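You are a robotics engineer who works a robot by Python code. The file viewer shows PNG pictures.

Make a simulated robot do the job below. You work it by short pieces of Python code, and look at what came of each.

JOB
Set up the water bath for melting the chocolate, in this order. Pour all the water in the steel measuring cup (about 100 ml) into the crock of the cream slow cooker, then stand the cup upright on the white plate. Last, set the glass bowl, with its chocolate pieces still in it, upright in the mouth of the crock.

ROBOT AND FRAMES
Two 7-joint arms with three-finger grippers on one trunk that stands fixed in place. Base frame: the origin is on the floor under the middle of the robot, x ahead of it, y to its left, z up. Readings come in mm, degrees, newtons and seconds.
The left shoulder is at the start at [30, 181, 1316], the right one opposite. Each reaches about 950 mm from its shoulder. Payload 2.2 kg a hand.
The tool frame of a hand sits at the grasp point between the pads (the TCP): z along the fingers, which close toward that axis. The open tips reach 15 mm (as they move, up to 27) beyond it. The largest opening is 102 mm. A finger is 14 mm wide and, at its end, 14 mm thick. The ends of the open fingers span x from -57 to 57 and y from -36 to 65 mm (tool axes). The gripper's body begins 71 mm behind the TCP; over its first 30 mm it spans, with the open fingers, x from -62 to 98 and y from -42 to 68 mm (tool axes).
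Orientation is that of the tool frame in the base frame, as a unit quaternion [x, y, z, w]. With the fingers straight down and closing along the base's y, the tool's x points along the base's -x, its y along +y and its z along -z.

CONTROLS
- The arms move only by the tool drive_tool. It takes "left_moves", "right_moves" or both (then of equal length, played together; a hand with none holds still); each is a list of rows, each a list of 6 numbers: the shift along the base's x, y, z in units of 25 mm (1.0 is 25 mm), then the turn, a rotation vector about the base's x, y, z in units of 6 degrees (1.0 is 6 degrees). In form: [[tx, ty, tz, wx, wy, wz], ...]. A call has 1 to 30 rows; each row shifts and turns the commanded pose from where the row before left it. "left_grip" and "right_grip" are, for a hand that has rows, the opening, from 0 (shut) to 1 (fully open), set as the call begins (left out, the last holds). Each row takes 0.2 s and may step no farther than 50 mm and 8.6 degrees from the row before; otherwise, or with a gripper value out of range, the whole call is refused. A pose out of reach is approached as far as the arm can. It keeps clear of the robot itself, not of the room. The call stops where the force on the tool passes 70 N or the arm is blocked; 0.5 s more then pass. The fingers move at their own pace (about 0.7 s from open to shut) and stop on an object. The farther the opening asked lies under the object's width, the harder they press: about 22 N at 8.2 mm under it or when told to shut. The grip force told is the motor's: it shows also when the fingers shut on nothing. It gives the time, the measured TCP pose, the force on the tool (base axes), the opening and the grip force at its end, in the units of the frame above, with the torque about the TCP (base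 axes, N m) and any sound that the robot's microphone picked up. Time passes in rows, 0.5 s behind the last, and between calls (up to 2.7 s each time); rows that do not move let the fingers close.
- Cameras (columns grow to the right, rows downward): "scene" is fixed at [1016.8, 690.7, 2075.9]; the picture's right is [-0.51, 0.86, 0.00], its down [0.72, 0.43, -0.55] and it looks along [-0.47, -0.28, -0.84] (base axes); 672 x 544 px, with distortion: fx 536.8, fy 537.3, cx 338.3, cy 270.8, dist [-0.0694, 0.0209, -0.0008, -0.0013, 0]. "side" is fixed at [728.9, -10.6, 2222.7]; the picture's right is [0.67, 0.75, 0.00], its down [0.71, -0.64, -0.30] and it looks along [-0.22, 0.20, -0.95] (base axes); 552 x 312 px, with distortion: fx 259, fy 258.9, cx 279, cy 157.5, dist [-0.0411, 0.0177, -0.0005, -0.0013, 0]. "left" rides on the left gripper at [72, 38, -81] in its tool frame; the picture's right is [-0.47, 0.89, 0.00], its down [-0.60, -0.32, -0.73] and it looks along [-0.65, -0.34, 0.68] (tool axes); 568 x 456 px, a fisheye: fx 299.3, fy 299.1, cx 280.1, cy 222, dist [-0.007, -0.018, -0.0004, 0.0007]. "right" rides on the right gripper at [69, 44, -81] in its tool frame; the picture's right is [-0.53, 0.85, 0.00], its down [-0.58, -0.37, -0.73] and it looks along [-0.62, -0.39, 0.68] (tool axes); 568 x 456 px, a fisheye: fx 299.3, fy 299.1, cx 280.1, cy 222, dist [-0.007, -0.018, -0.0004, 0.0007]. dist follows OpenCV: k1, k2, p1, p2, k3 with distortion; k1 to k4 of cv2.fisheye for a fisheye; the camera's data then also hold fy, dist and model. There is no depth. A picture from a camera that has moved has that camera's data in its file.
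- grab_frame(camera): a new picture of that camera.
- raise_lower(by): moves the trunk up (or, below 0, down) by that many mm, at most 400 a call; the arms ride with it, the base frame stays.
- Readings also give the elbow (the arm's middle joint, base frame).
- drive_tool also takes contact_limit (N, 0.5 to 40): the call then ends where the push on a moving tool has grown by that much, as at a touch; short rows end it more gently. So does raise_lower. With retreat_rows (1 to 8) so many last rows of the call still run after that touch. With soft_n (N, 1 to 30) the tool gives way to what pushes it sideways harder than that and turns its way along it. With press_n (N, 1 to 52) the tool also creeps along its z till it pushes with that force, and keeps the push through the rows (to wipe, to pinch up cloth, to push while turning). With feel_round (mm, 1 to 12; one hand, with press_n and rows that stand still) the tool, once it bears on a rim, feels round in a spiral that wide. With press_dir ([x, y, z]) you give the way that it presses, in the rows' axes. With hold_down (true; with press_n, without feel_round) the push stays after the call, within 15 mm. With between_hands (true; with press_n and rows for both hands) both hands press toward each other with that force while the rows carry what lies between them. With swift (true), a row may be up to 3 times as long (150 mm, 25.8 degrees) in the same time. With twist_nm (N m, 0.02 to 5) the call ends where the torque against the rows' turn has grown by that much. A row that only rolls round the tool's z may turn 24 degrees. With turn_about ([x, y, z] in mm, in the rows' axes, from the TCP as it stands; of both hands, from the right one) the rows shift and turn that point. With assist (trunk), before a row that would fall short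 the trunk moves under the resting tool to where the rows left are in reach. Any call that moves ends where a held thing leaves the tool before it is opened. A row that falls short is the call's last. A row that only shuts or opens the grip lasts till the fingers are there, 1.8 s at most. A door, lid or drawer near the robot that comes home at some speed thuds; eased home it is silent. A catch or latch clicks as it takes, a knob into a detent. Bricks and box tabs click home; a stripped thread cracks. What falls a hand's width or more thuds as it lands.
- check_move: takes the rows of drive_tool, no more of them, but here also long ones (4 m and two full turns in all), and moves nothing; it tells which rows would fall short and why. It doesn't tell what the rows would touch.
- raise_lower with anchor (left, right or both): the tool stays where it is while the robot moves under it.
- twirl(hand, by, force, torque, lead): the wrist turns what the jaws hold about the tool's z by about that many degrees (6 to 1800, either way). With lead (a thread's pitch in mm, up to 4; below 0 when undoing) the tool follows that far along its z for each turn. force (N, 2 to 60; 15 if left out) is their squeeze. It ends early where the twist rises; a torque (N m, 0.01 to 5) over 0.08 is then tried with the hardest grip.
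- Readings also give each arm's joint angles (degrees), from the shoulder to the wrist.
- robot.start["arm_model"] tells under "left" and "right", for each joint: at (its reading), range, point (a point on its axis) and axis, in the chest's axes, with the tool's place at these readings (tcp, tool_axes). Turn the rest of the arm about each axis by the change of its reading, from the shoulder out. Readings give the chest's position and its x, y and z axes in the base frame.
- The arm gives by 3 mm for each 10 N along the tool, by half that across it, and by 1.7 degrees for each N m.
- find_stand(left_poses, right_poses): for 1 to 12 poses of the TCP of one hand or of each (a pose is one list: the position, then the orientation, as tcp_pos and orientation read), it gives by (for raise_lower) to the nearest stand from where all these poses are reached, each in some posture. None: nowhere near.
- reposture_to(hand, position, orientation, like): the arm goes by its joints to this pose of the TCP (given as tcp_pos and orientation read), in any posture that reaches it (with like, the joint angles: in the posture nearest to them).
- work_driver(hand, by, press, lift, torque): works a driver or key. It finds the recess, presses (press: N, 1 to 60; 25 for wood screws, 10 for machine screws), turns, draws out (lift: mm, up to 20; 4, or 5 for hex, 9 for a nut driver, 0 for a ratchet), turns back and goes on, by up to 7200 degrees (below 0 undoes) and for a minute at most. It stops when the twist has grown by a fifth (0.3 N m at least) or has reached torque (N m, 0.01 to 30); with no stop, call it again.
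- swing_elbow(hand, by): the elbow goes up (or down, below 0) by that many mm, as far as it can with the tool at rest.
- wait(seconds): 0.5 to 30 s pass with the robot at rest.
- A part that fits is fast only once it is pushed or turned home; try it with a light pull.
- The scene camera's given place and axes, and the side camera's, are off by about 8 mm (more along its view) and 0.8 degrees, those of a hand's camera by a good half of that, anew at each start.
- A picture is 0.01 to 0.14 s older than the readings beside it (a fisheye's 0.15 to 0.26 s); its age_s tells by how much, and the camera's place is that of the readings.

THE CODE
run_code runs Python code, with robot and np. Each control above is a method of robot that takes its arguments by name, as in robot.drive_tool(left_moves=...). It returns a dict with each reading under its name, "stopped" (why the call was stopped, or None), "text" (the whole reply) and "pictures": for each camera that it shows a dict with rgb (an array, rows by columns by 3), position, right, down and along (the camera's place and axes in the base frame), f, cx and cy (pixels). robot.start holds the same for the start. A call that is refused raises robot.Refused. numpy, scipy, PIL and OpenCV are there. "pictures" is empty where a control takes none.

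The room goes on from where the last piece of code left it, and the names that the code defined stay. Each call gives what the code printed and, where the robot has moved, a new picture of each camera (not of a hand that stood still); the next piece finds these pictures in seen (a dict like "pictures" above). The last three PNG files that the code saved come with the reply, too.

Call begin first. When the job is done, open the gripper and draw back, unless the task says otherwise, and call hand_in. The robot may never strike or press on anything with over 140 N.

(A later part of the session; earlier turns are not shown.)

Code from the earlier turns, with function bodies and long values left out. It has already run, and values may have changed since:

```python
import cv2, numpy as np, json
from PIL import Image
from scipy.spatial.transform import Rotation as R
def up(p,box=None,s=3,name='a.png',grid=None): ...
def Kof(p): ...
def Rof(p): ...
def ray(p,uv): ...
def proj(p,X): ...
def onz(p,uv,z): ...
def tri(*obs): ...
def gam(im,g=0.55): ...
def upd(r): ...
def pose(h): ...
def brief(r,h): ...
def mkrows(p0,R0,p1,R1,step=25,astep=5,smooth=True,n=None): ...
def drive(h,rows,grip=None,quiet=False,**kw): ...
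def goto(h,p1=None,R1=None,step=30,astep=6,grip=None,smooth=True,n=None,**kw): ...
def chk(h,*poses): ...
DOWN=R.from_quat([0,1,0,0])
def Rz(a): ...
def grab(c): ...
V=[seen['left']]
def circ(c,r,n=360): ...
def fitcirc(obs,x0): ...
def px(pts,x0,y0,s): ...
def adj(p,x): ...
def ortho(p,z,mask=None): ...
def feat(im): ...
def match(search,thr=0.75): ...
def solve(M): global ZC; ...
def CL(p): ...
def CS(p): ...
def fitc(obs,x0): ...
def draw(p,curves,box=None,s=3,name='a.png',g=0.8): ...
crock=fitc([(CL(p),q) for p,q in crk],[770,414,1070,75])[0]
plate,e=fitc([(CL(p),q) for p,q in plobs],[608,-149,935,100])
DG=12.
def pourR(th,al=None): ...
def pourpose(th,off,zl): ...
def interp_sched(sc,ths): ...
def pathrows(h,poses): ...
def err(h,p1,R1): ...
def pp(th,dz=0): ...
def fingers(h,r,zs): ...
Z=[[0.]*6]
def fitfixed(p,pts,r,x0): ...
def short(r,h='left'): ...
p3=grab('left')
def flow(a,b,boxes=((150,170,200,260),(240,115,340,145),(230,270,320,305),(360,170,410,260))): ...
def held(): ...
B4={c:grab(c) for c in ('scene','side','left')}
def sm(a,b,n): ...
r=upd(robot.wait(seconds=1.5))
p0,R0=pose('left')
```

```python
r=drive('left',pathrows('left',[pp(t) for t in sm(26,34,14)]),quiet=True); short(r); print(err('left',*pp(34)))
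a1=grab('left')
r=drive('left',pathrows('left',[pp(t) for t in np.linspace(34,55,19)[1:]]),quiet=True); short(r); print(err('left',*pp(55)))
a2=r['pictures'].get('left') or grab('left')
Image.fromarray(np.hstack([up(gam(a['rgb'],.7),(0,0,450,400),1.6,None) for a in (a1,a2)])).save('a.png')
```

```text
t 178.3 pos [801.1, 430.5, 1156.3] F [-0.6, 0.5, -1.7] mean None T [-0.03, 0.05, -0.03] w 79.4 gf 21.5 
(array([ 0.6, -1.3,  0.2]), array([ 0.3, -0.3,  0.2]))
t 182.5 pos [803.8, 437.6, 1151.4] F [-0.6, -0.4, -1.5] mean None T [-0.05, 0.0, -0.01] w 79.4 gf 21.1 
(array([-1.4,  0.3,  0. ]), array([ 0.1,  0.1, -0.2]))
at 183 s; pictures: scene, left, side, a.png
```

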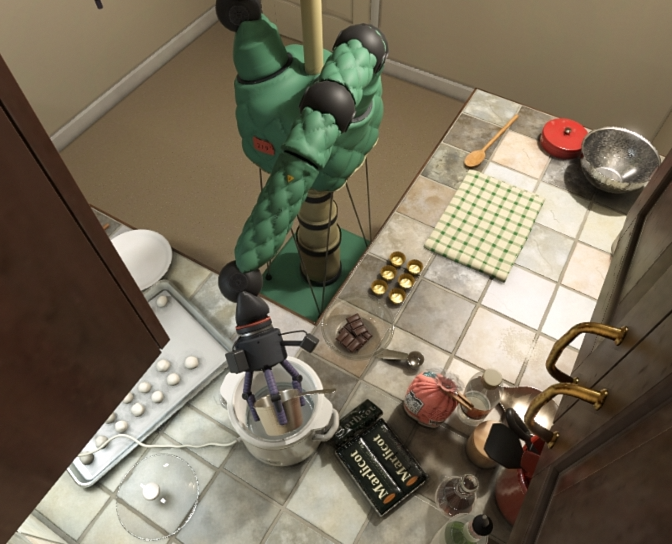

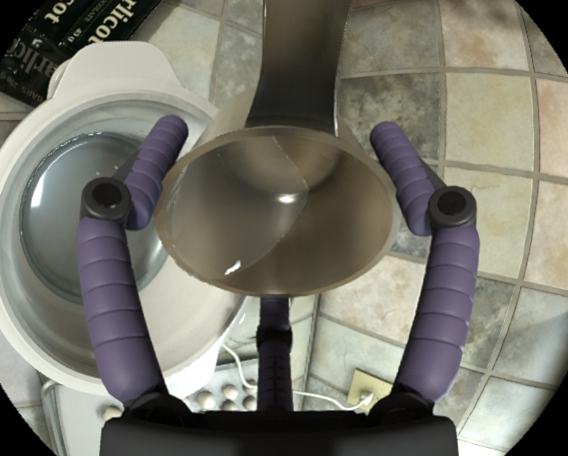

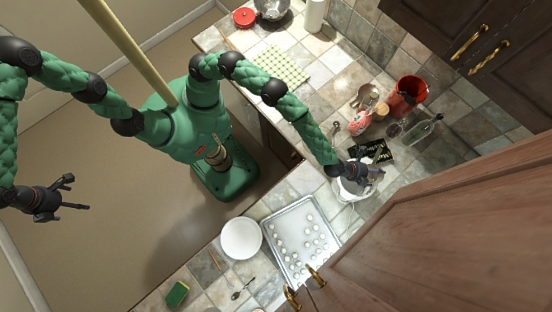

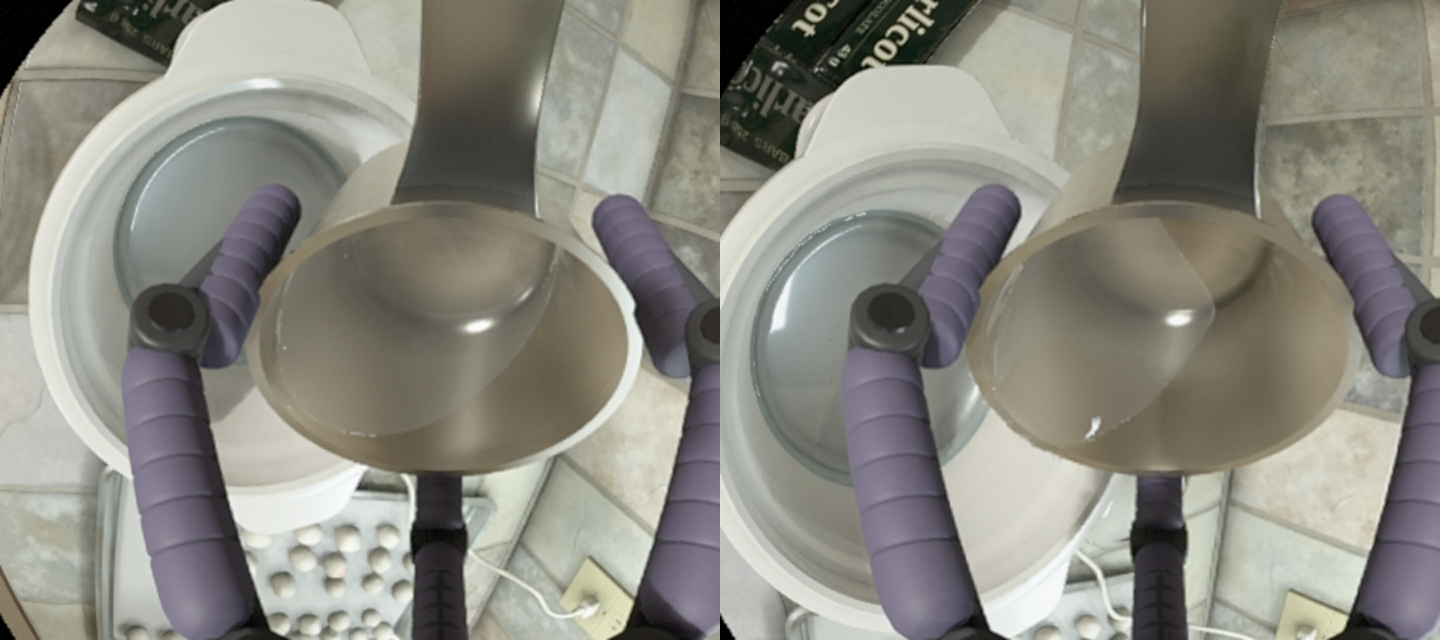

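```python
r=drive('left',pathrows('left',[pp(t,3) for t in np.linspace(55,85,26)[1:]]),quiet=True,contact_limit=5); short(r); print(err('left',*pp(85,3)))
a1=grab('left')
if not r['stopped']:
    r=drive('left',pathrows('left',[pp(t,3) for t in np.linspace(85,108,16)[1:]]),quiet=True,contact_limit=5); short(r); print(err('left',*pp(108,3)))
    a2=grab('left')
    r=upd(robot.wait(seconds=5)); short(r); brief(r,'left')
    a3=grab('left')
    Image.fromarray(np.hstack([up(gam(a['rgb'],.7),(0,80,420,456),1.3,None) for a in (a1,a2,a3)])).save('a.png')
```

```text
t 190.9 pos [797.9, 425.2, 1164.4] F [-0.5, 0.2, -0.5] mean None T [0.01, 0.04, -0.01] w 79.1 gf 20.9 
(array([ 1.6, -1.5, -0. ]), array([-0.1,  0.2,  0.2]))
t 194.6 pos [783.7, 413.7, 1199.3] F [0.6, -1.3, -1.0] mean None T [0.0, -0.03, -0.01] w 79.1 gf 20.5 
(array([-1.3,  0.5,  1.4]), array([-0.1, -0.1, -0.1]))
t 199.6 pos [783.8, 413.8, 1199.3] F [-0.1, -0.6, -0.5] mean [-0.09, 0.04, -0.61] T [-0.02, 0.02, 0.01] w 79.1 gf 20.8 
left t 199.6 pos [783.8, 413.8, 1199.3] q [0.201, 0.553, 0.76, 0.278] F [-0.1, -0.6, -0.5] T [-0.02, 0.02, 0.01] w 79.1 gf 20.8 
   J [11.6, 55.8, 40.4, 34.6, -153.2, 79.2, 51.2] elb [359.2, 260.7, 1335.8] chest [4.1, -0.7, 1314.1] stopped None
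at 200 s; pictures: scene, left, side, a.png
```

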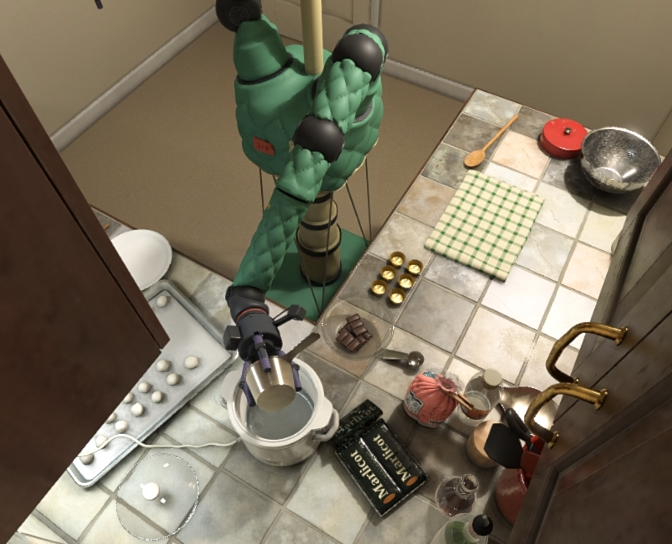

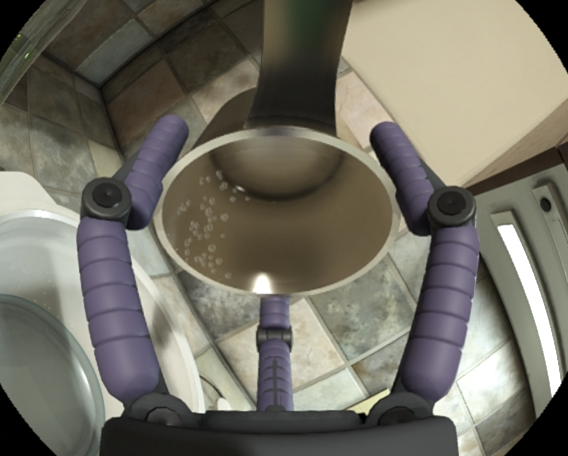

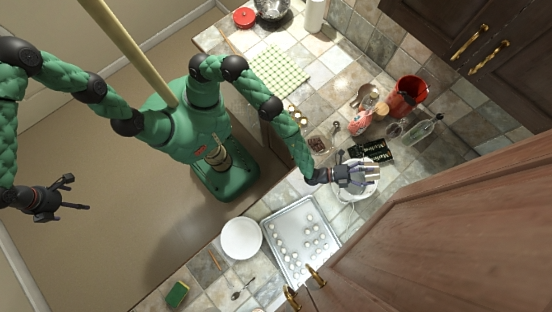

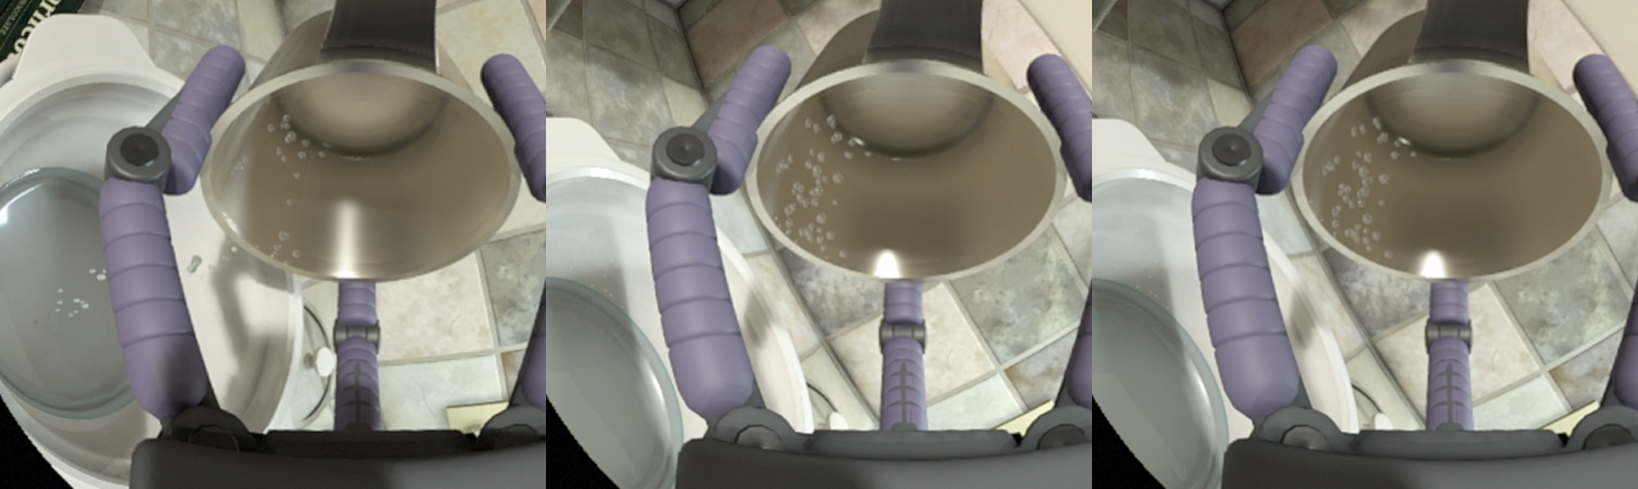

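```python
r=drive('left',pathrows('left',[pp(t,5) for t in sm(108,30,28)]),quiet=True); short(r)
robot.wait(seconds=1.5)
r=drive('left',pathrows('left',[pp(t,5) for t in sm(30,0,18)]),quiet=True); short(r)
AF={c:grab(c) for c in ('scene','side','left')}
short(goto('left',[618,-164,1120],Rz(-40)*DOWN,n=26,quiet=True))
r=goto('left',[618,-164,1000],Rz(-40)*DOWN,n=14)
p=grab('left')
draw(CL(p),[circ(plate,plate[3],90),circ([618,-164,919],34,40)],None,2,'a.png')
Image.fromarray(np.hstack([up(a['scene'],(200,330,360,490),4,None) for a in (B4,AF)])).save('b.png')
```

```text
t 205.6 pos [795.6, 426.8, 1161.5] F [-0.1, -0.4, -0.4] mean None T [0.03, 0.02, -0.02] w 79.1 gf 21.2 
t 211.0 pos [685.2, 294.1, 1164.0] F [-0.1, -0.6, -1.1] mean None T [0.0, 0.0, 0.0] w 79.1 gf 20.4 
t 216.7 pos [617.8, -164.4, 1118.8] F [-0.4, -0.7, -1.2] mean None T [-0.02, 0.03, 0.0] w 79.1 gf 20.1 
left t 220.8 pos [618.2, -163.3, 1001.0] q [0.342, 0.94, -0.001, 0.001] F [0.4, -0.7, 0.0] T [-0.01, -0.02, -0.02] w 79.1 gf 21.2 
   J [-26.6, 77.4, 11.7, 42.6, -20.7, 59.0, -0.9] elb [361.1, 27.9, 1377.1] chest [3.6, -2.9, 1313.9] stopped None
at 221 s; pictures: scene, left, side, a.png, b.png
```

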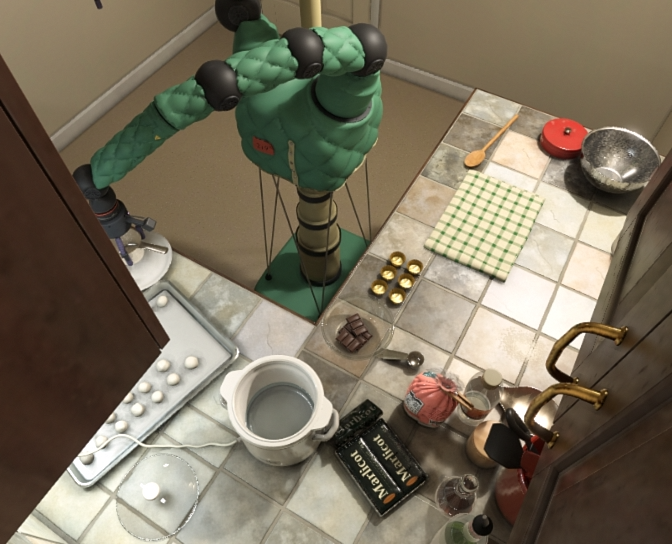

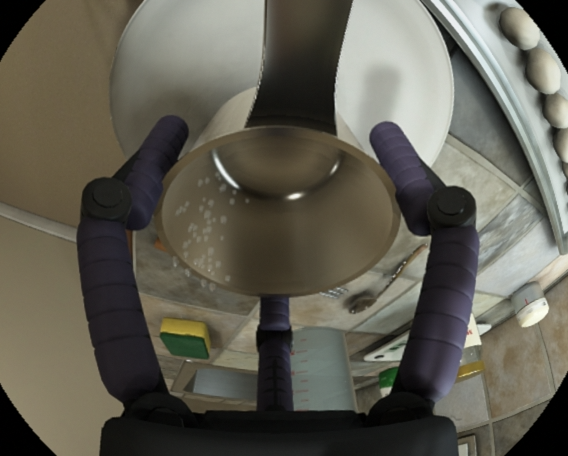

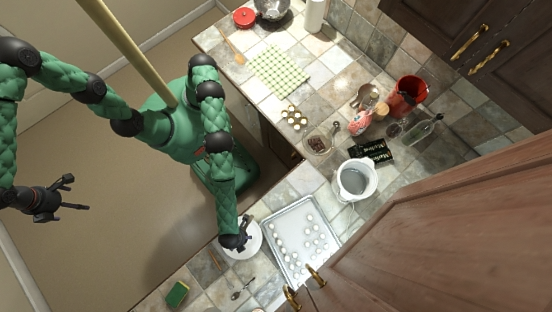

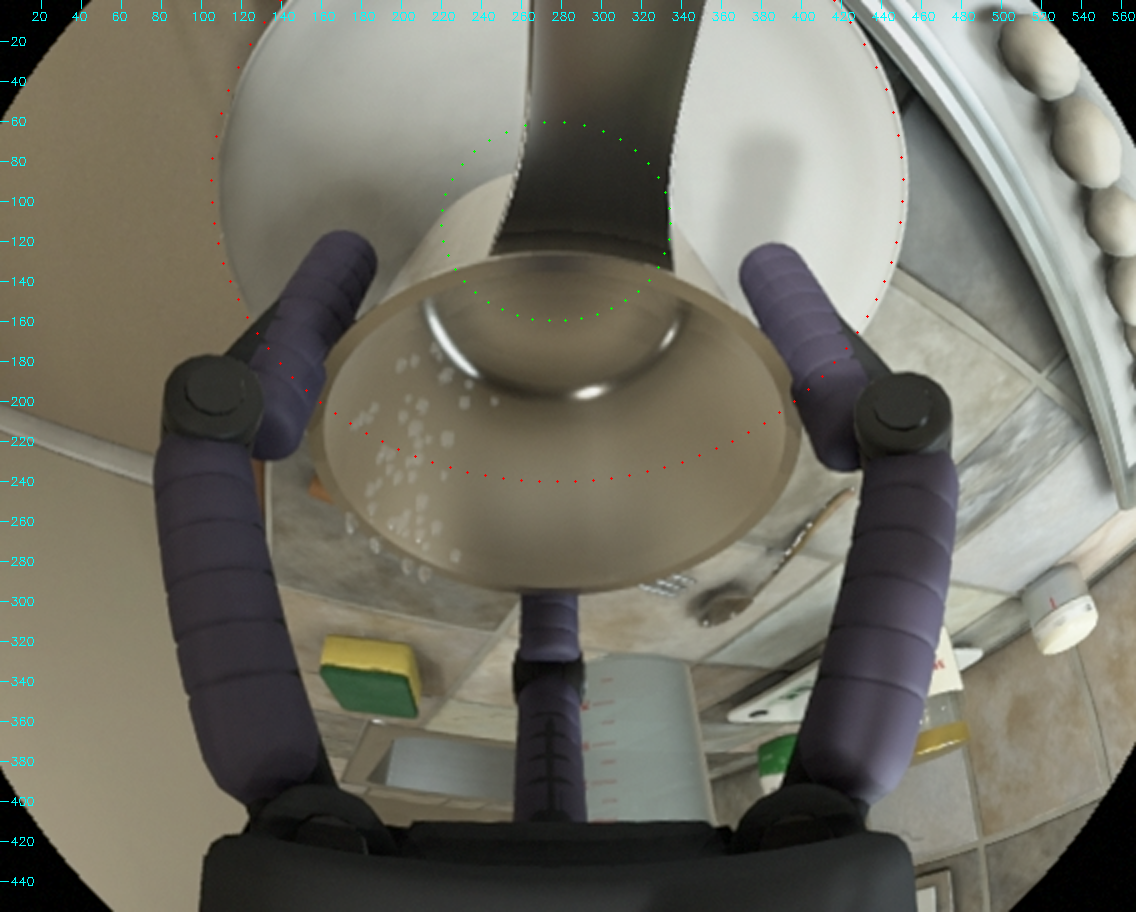

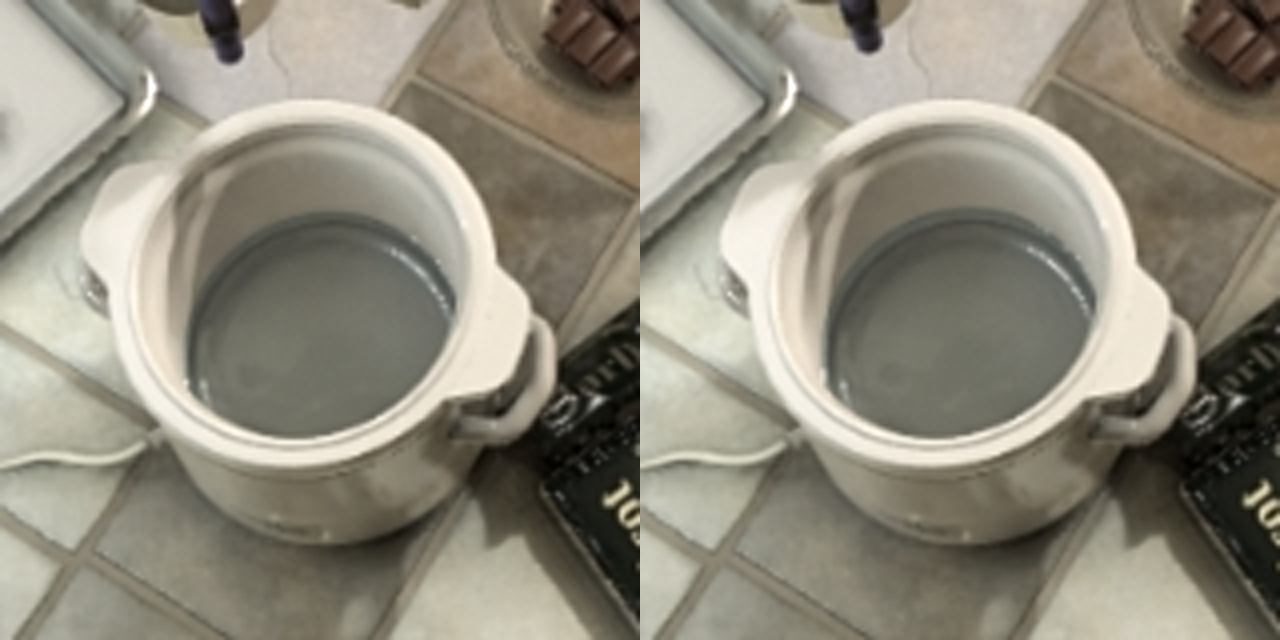

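```python
short(goto('left',[619,-163.5,974],Rz(-40)*DOWN,n=8,quiet=True,contact_limit=3))
r=drive('left',[[0,0,-0.04,0,0,0]]*20,quiet=True,contact_limit=2.5); short(r); print(r['text'][:400])
short(upd(robot.wait(seconds=1.5)))
```

```text
t 222.9 pos [618.8, -163.4, 973.8] F [0.2, -0.1, -0.5] mean None T [0.02, -0.01, -0.01] w 79.1 gf 20.5 
t 225.6 pos [618.5, -164.6, 963.7] F [0.5, -0.6, -0.3] mean None T [0.0, -0.01, 0.02] w 79.1 gf 20.7 stopped in row 11 (left hand): the force on the tool changed by as much as was asked; the commanded pose now lies on the row's line, as far along as the tool got
t: 225.6
left_tcp_pos: [618.5, -164.6, 963.7]
left_orientation: [0.341, 0.94, 0.001, -0.003]
left_contact_force: [0.5, -0.6, -0.3]
left_wrist_torque: [0.0, -0.01, 0.02]
left_gripper_width: 79.1
left_gripper_force: 20.7
left_joint angles: [-25.7, 82.3, 11.0, 39.3, -21.3, 58.4, -1.1]
left_elbow: [362.5, 23.9, 1348.2]
right_tcp_pos: [197.9, -481.7, 1364.3]
right_orientation: [0.423, 0.906, 0.003, -0.
t 227.1 pos [618.8, -164.5, 964.5] F [0.3, 0.0, -0.5] mean [0.01, 0.1, 0.02] T [-0.05, 0.0, -0.01] w 79.1 gf 20.4
at 227 s; pictures: scene, left, side
```

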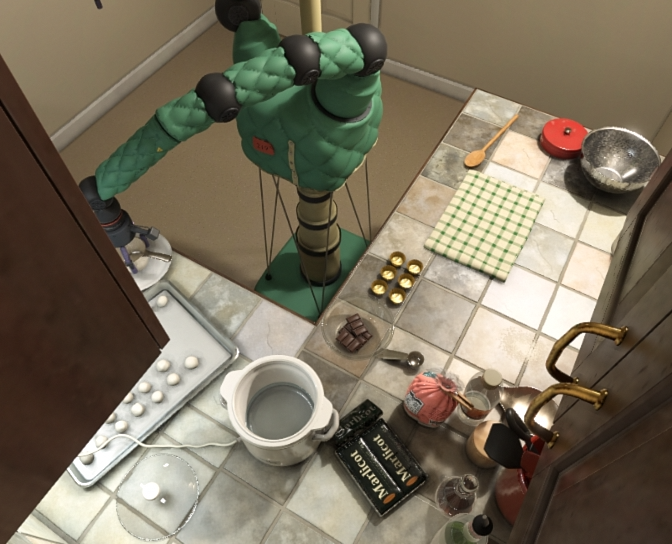

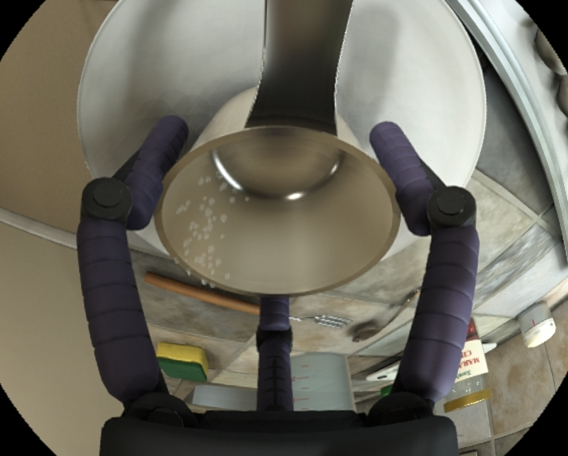

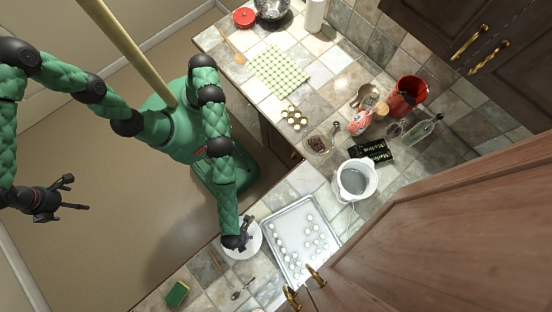

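```python
short(drive('left',Z*4,grip=0.88,quiet=True))
short(drive('left',Z*4,grip=1.0,quiet=True))
short(upd(robot.wait(seconds=1)))
a1=grab('left')
short(goto('left',pose('left')[0]+[0,0,45],n=10,quiet=True,contact_limit=3))
short(goto('left',[590,-170,1120],n=14,quiet=True))
up(a1,None,1.5,'a.png')
```

```text
t 228.5 pos [618.1, -165.0, 964.9] F [1.0, 0.7, -0.1] mean [0.14, -0.24, -0.28] T [0.04, -0.03, 0.02] w 87.1 gf 0.1 
t 229.9 pos [616.8, -163.7, 964.3] F [1.1, 0.0, 0.7] mean [-0.01, -0.17, -0.14] T [0.0, 0.04, -0.01] w 100.1 gf 0.0 
t 230.9 pos [616.8, -163.7, 964.3] F [0.4, 0.0, 0.5] mean [0.26, -0.21, -0.01] T [-0.01, 0.0, 0.01] w 100.1 gf 0.1 
t 233.6 pos [618.6, -163.2, 1007.8] F [-0.1, 0.2, 0.2] mean None T [-0.02, 0.02, 0.03] w 100.1 gf 0.1 
t 236.7 pos [588.9, -169.0, 1120.9] F [-1.1, 0.3, -0.1] mean None T [-0.04, 0.02, 0.0] w 100.1 gf 0.1
at 237 s; pictures: scene, left, side, a.png
```

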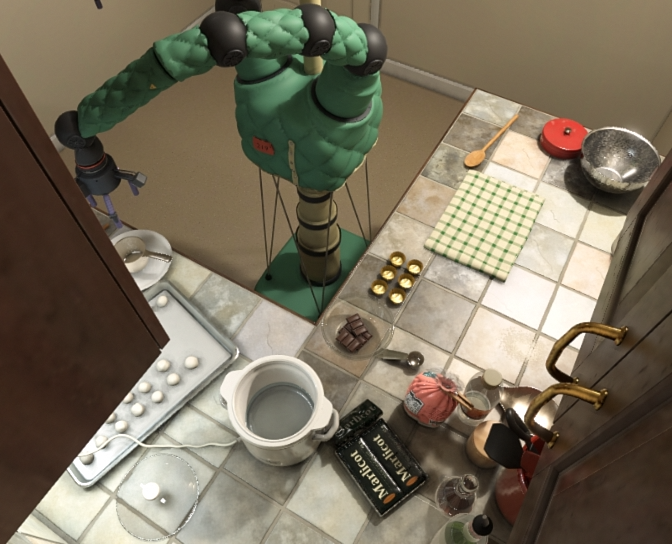

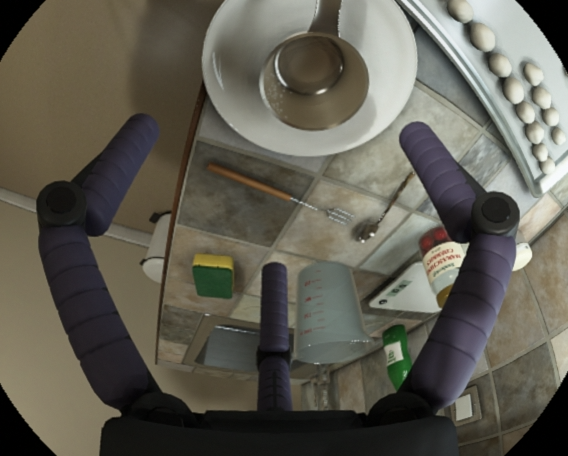

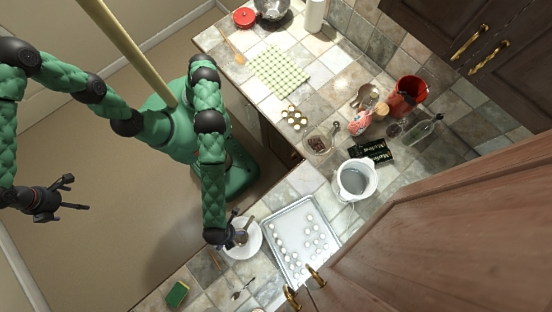

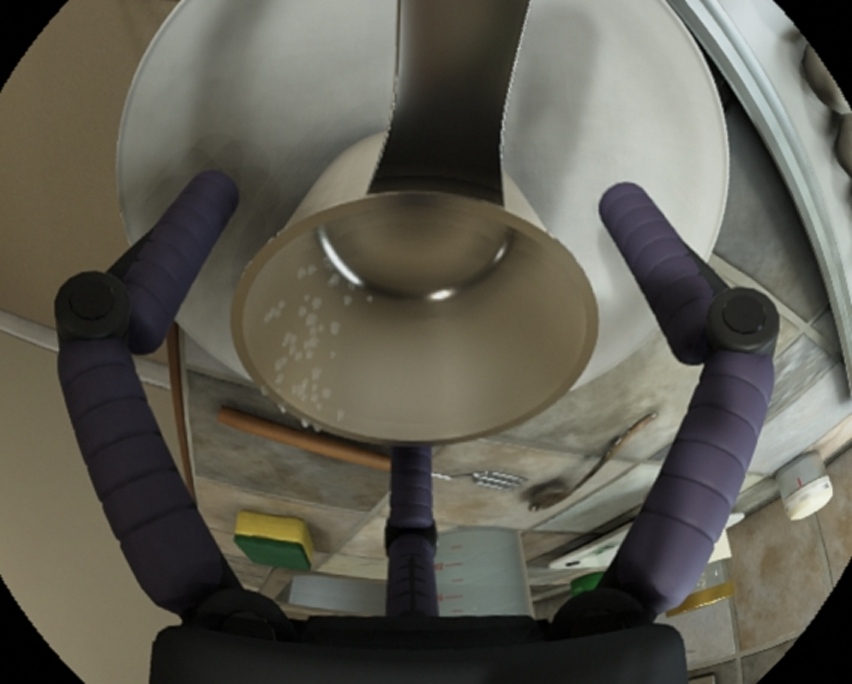

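```python
def lookpose(C,az,tilt):
    a=np.array([np.cos(np.radians(az)),np.sin(np.radians(az)),0]); ax=np.cross(a,[0,0,1])
    Rt=R.from_rotvec(ax*tilt,degrees=True)*Rz(az+27.7)*DOWN
    return np.array(C,float)-Rt.apply([72,38,-81]),Rt
goto('left',[500,150,1150],Rz(30)*DOWN,step=45)
for C,az in (([350,250,990],50),([440,200,985],74),([500,200,985],88)):
    P,Rt=lookpose(C,az,55); print(P,Rt.apply([0,0,1]),P-Rt.apply([0,0,229]))
    chk('left',(P+[0,0,100],Rt),(P,Rt))
```

```text
left t 240.6 pos [499.7, 149.3, 1150.7] q [-0.257, 0.966, 0.001, -0.002] F [0.2, -0.2, -0.1] T [0.0, 0.01, 0.01] w 100.1 gf 0.1 
   J [-6.4, 16.2, 29.5, 92.3, -27.2, 47.9, 55.6] elb [238.9, 257.3, 1590.2] chest [2.6, -1.0, 1314.3] stopped None
[ 422.801  336.486 1010.229] [ 0.527  0.628 -0.574] [ 302.223  192.787 1141.578]
left hand would fall short: row 2 (row 2: joint 3, 7 at its end (1 is at the shoulder); short by 62.0 mm and 1.0 degrees; another posture of the arm reaches the last pose; with assist the robot looks for a place from which the rows are in reach)
[ 471.33   308.62  1005.229] [ 0.226  0.787 -0.574] [ 419.624  128.301 1136.578]
every row is in reach
[ 504.122  312.972 1005.229] [ 0.029  0.819 -0.574] [ 497.575  125.501 1136.578]
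every row is in reach
at 241 s; pictures: scene, left, side
```

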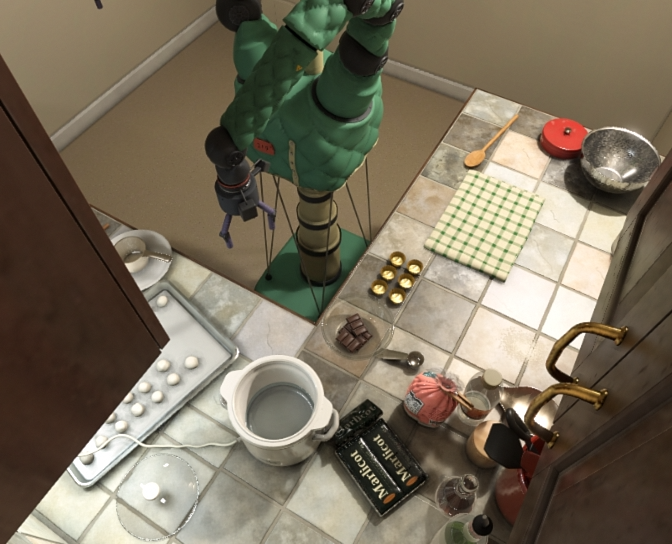

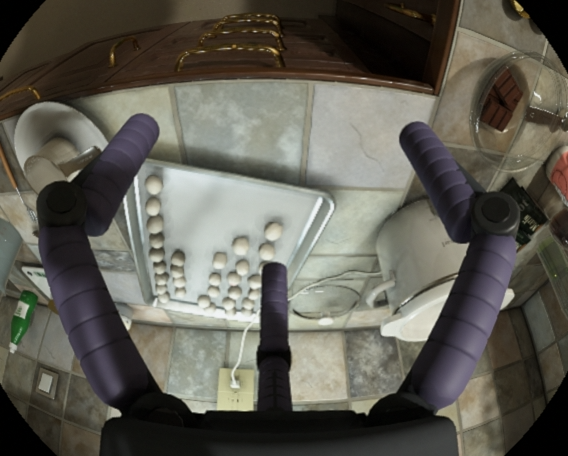

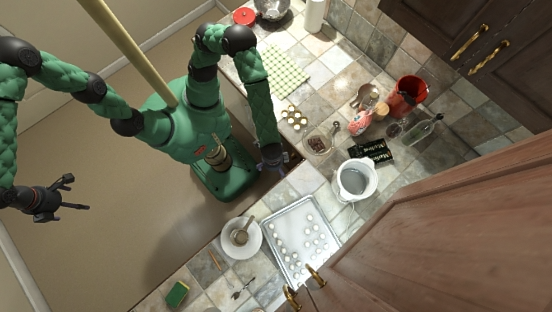

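```python
P,Rt=lookpose([438,192,985],74,55)
goto('left',P+[0,-20,110],Rt,step=40)
goto('left',P,Rt,step=25); W=[grab('left')]
def flip(im): return np.ascontiguousarray(im[::-1,::-1])
Image.fromarray(flip(up(gam(W[0]['rgb'],.8),(130,60,430,240),5,None))).save('a.png')
up(gam(W[0]['rgb'],.8),(130,60,430,240),5,'b.png',10)
```

```text
left t 246.2 pos [469.3, 280.9, 1114.5] q [0.689, -0.559, -0.183, -0.424] F [-0.9, 0.1, -0.4] T [-0.02, 0.02, 0.0] w 100.1 gf 0.1 
   J [-7.5, 1.5, 74.9, 75.9, -87.8, 73.5, 173.2] elb [222.8, 225.6, 1509.1] chest [1.9, -1.0, 1316.7] stopped None
left t 247.9 pos [471.5, 298.4, 1020.3] q [0.686, -0.563, -0.185, -0.422] F [-0.5, 0.6, 0.9] T [-0.02, -0.01, 0.0] w 100.1 gf 0.0 
   J [-0.3, 5.8, 94.5, 52.5, -94.1, 70.0, 173.2] elb [225.7, 218.4, 1425.5] chest [1.8, -0.8, 1314.5] stopped None
at 248 s; pictures: scene, left, side, a.png, b.png
```

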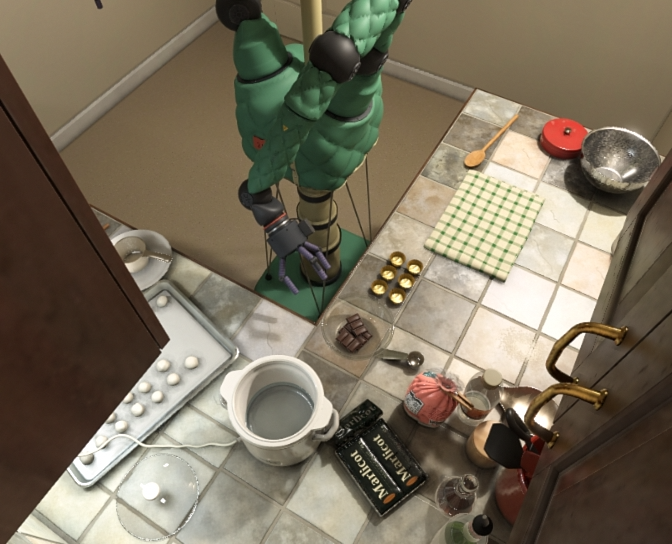

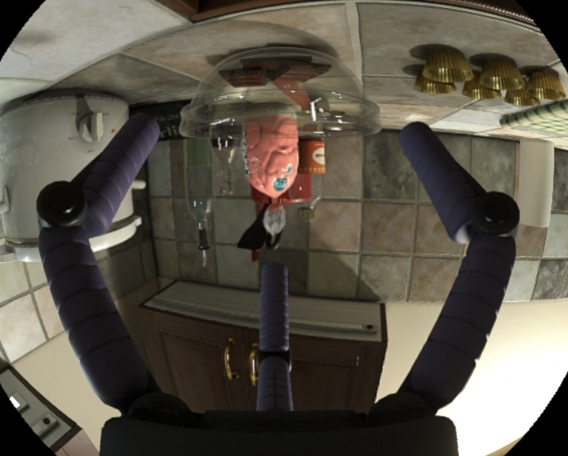

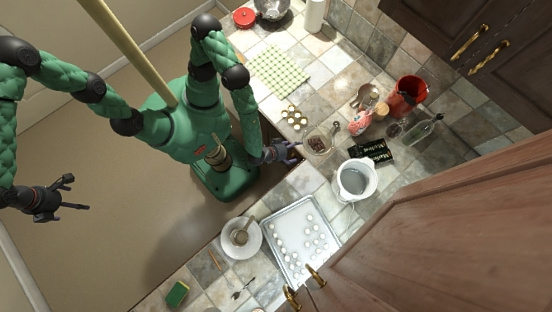

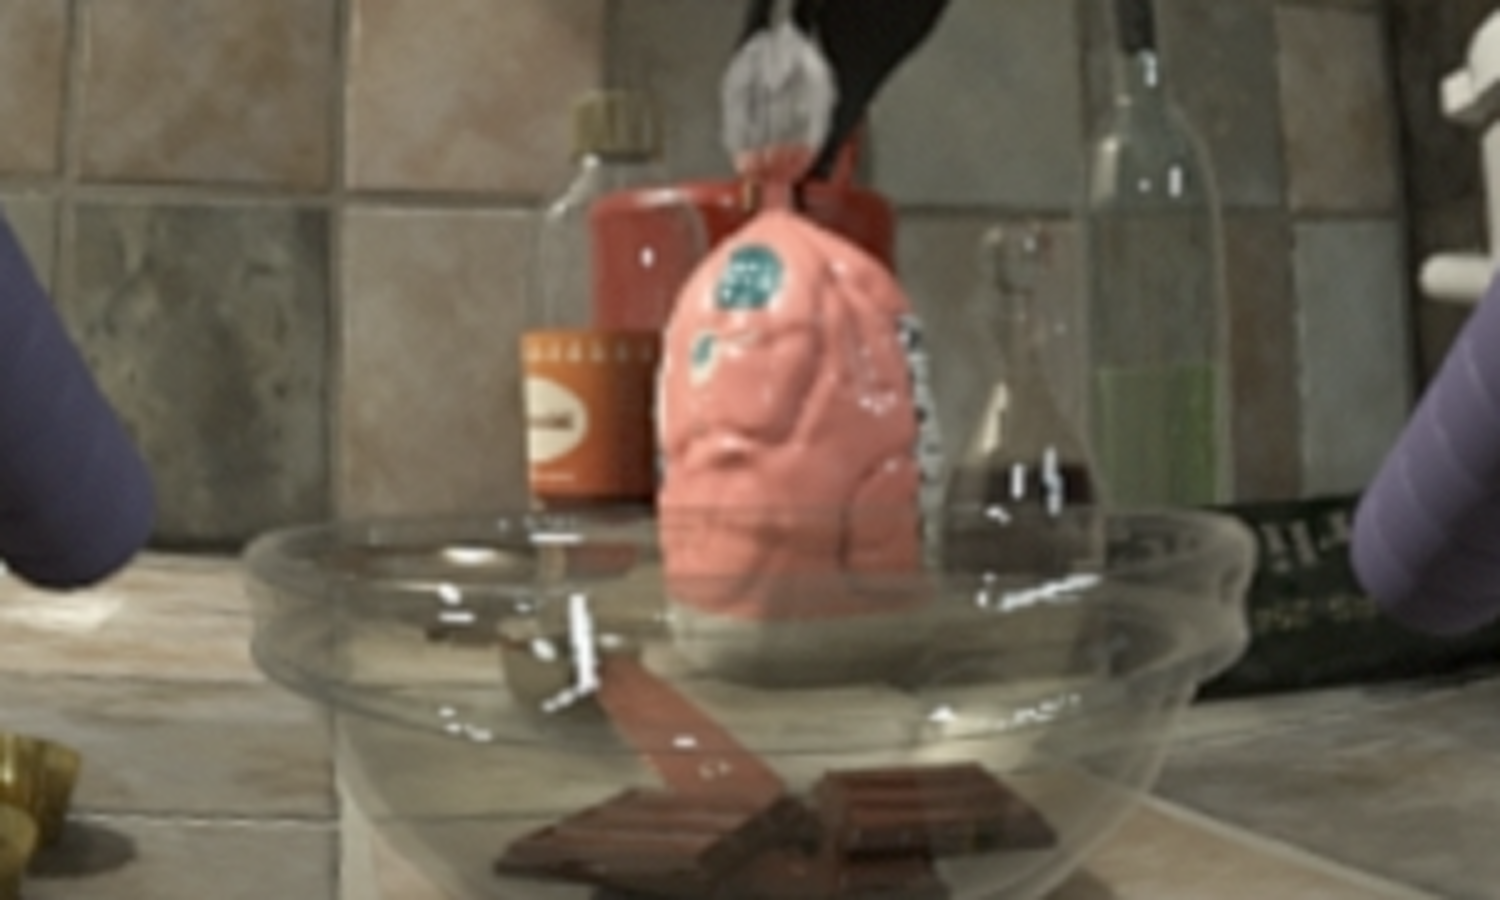

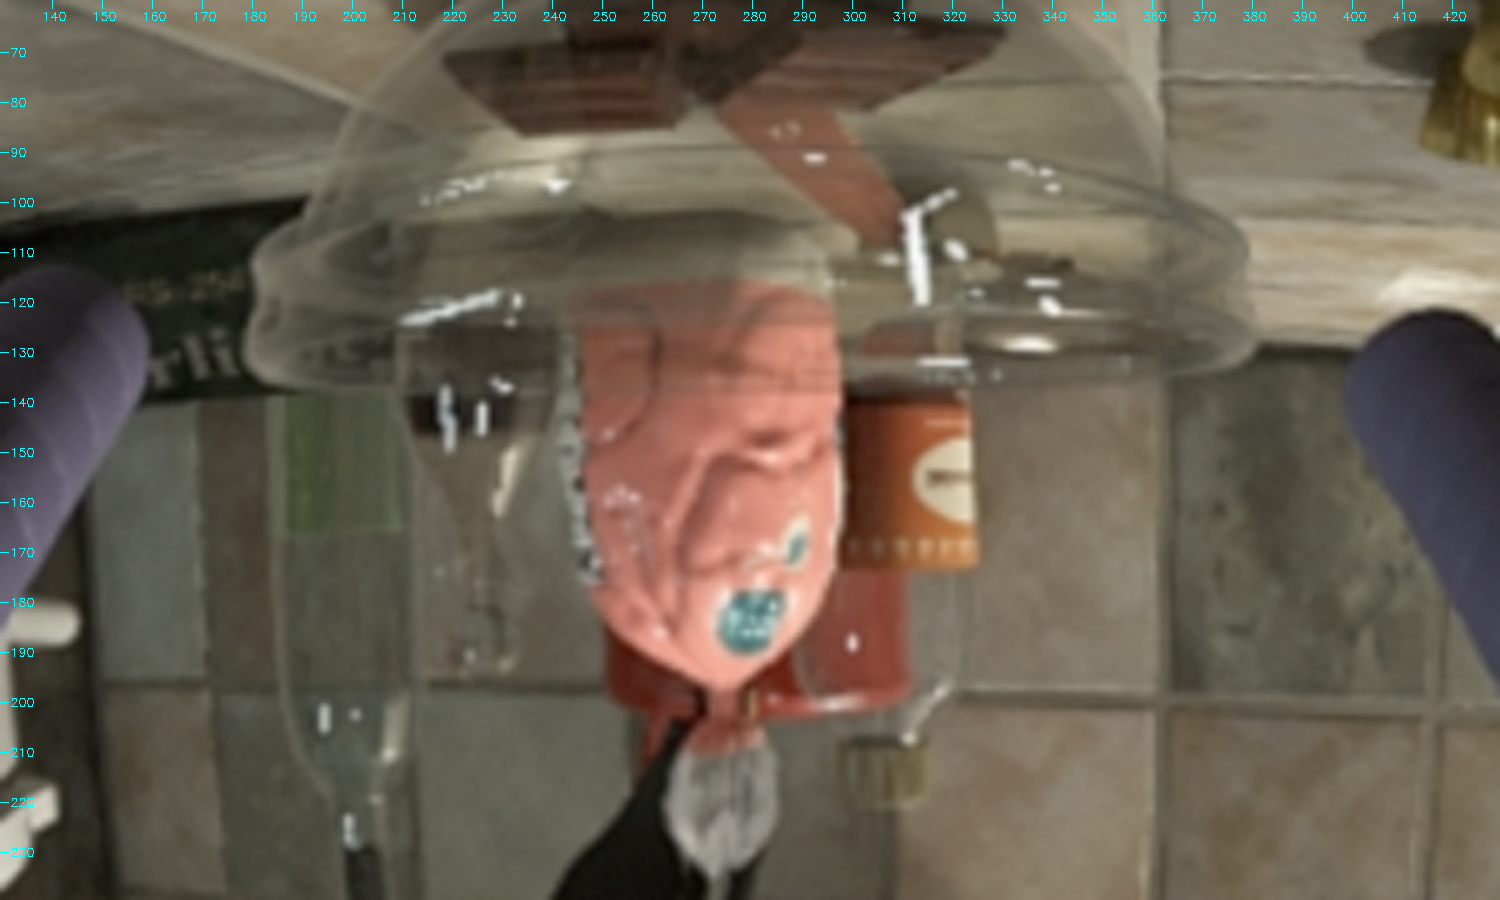

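```python
bowlobs=[(V[3],px([(323,570),(815,590),(590,735),(400,680),(770,685)],100,91,4)),
(V[4],px([(200,580),(931,570),(580,853),(330,785),(830,770)],130,38,4)),
(V[5],px([(186,560),(888,560),(290,748),(780,755)],137,38,4)),
(W[0],px([(244,350),(1256,335),(350,388),(1100,378)],130,60,5))]
bowl,e=fitc([(CL(p),q) for p,q in bowlobs],[510,438,980,84]); print(bowl,e)
def profile(p,pts,c):
    out=[]
    for q in pts:
        d=ray(p,q); o=p['position']; t=((c[0]-o[0])*d[0]+(c[1]-o[1])*d[1])/(d[0]**2+d[1]**2); X=o+t*d
        out.append((round(np.hypot(X[0]-c[0],X[1]-c[1]),1),round(X[2],1)))
    return np.array(out)
pw=CL(W[0])
print(profile(pw,px([(244,355),(256,300),(250,268),(270,230),(303,205),(340,130),(385,70),(430,25)],130,60,5),bowl))
print(profile(pw,px([(1256,340),(1248,290),(1250,250),(1225,215),(1180,190),(1150,130),(1110,70),(1060,15)],130,60,5),bowl))
draw(pw,[circ(bowl,bowl[3],90),circ([bowl[0],bowl[1],913],35,60)],(150,30,410,160),5,'a.png')
draw(CL(V[4]),[circ(bowl,bowl[3],90),circ([bowl[0],bowl[1],bowl[2]-17],bowl[3]-1,90)],(130,38,410,318),4,'b.png')
draw(pw,[circ(crock,crock[3],90),circ(crock,95,90)],(0,70,180,290),5,'c.png')
```

```text
[509.809 439.453 974.664  85.134] 1.1039096156915826
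[[ 83.7 973.1]
 [ 81.7 964.2]
 [ 82.7 959. ]
 [ 79.4 952.7]
 [ 74.1 948.4]
 [ 68.2 935.4]
 [ 60.9 924.5]
 [ 53.5 916. ]]
[[ 84.5 972.9]
 [ 83.3 964.8]
 [ 83.8 958.3]
 [ 79.9 952.4]
 [ 72.8 947.9]
 [ 68.2 937.3]
 [ 62.  926.4]
 [ 54.1 915.8]]
at 248 s; pictures: a.png, b.png, c.png
```

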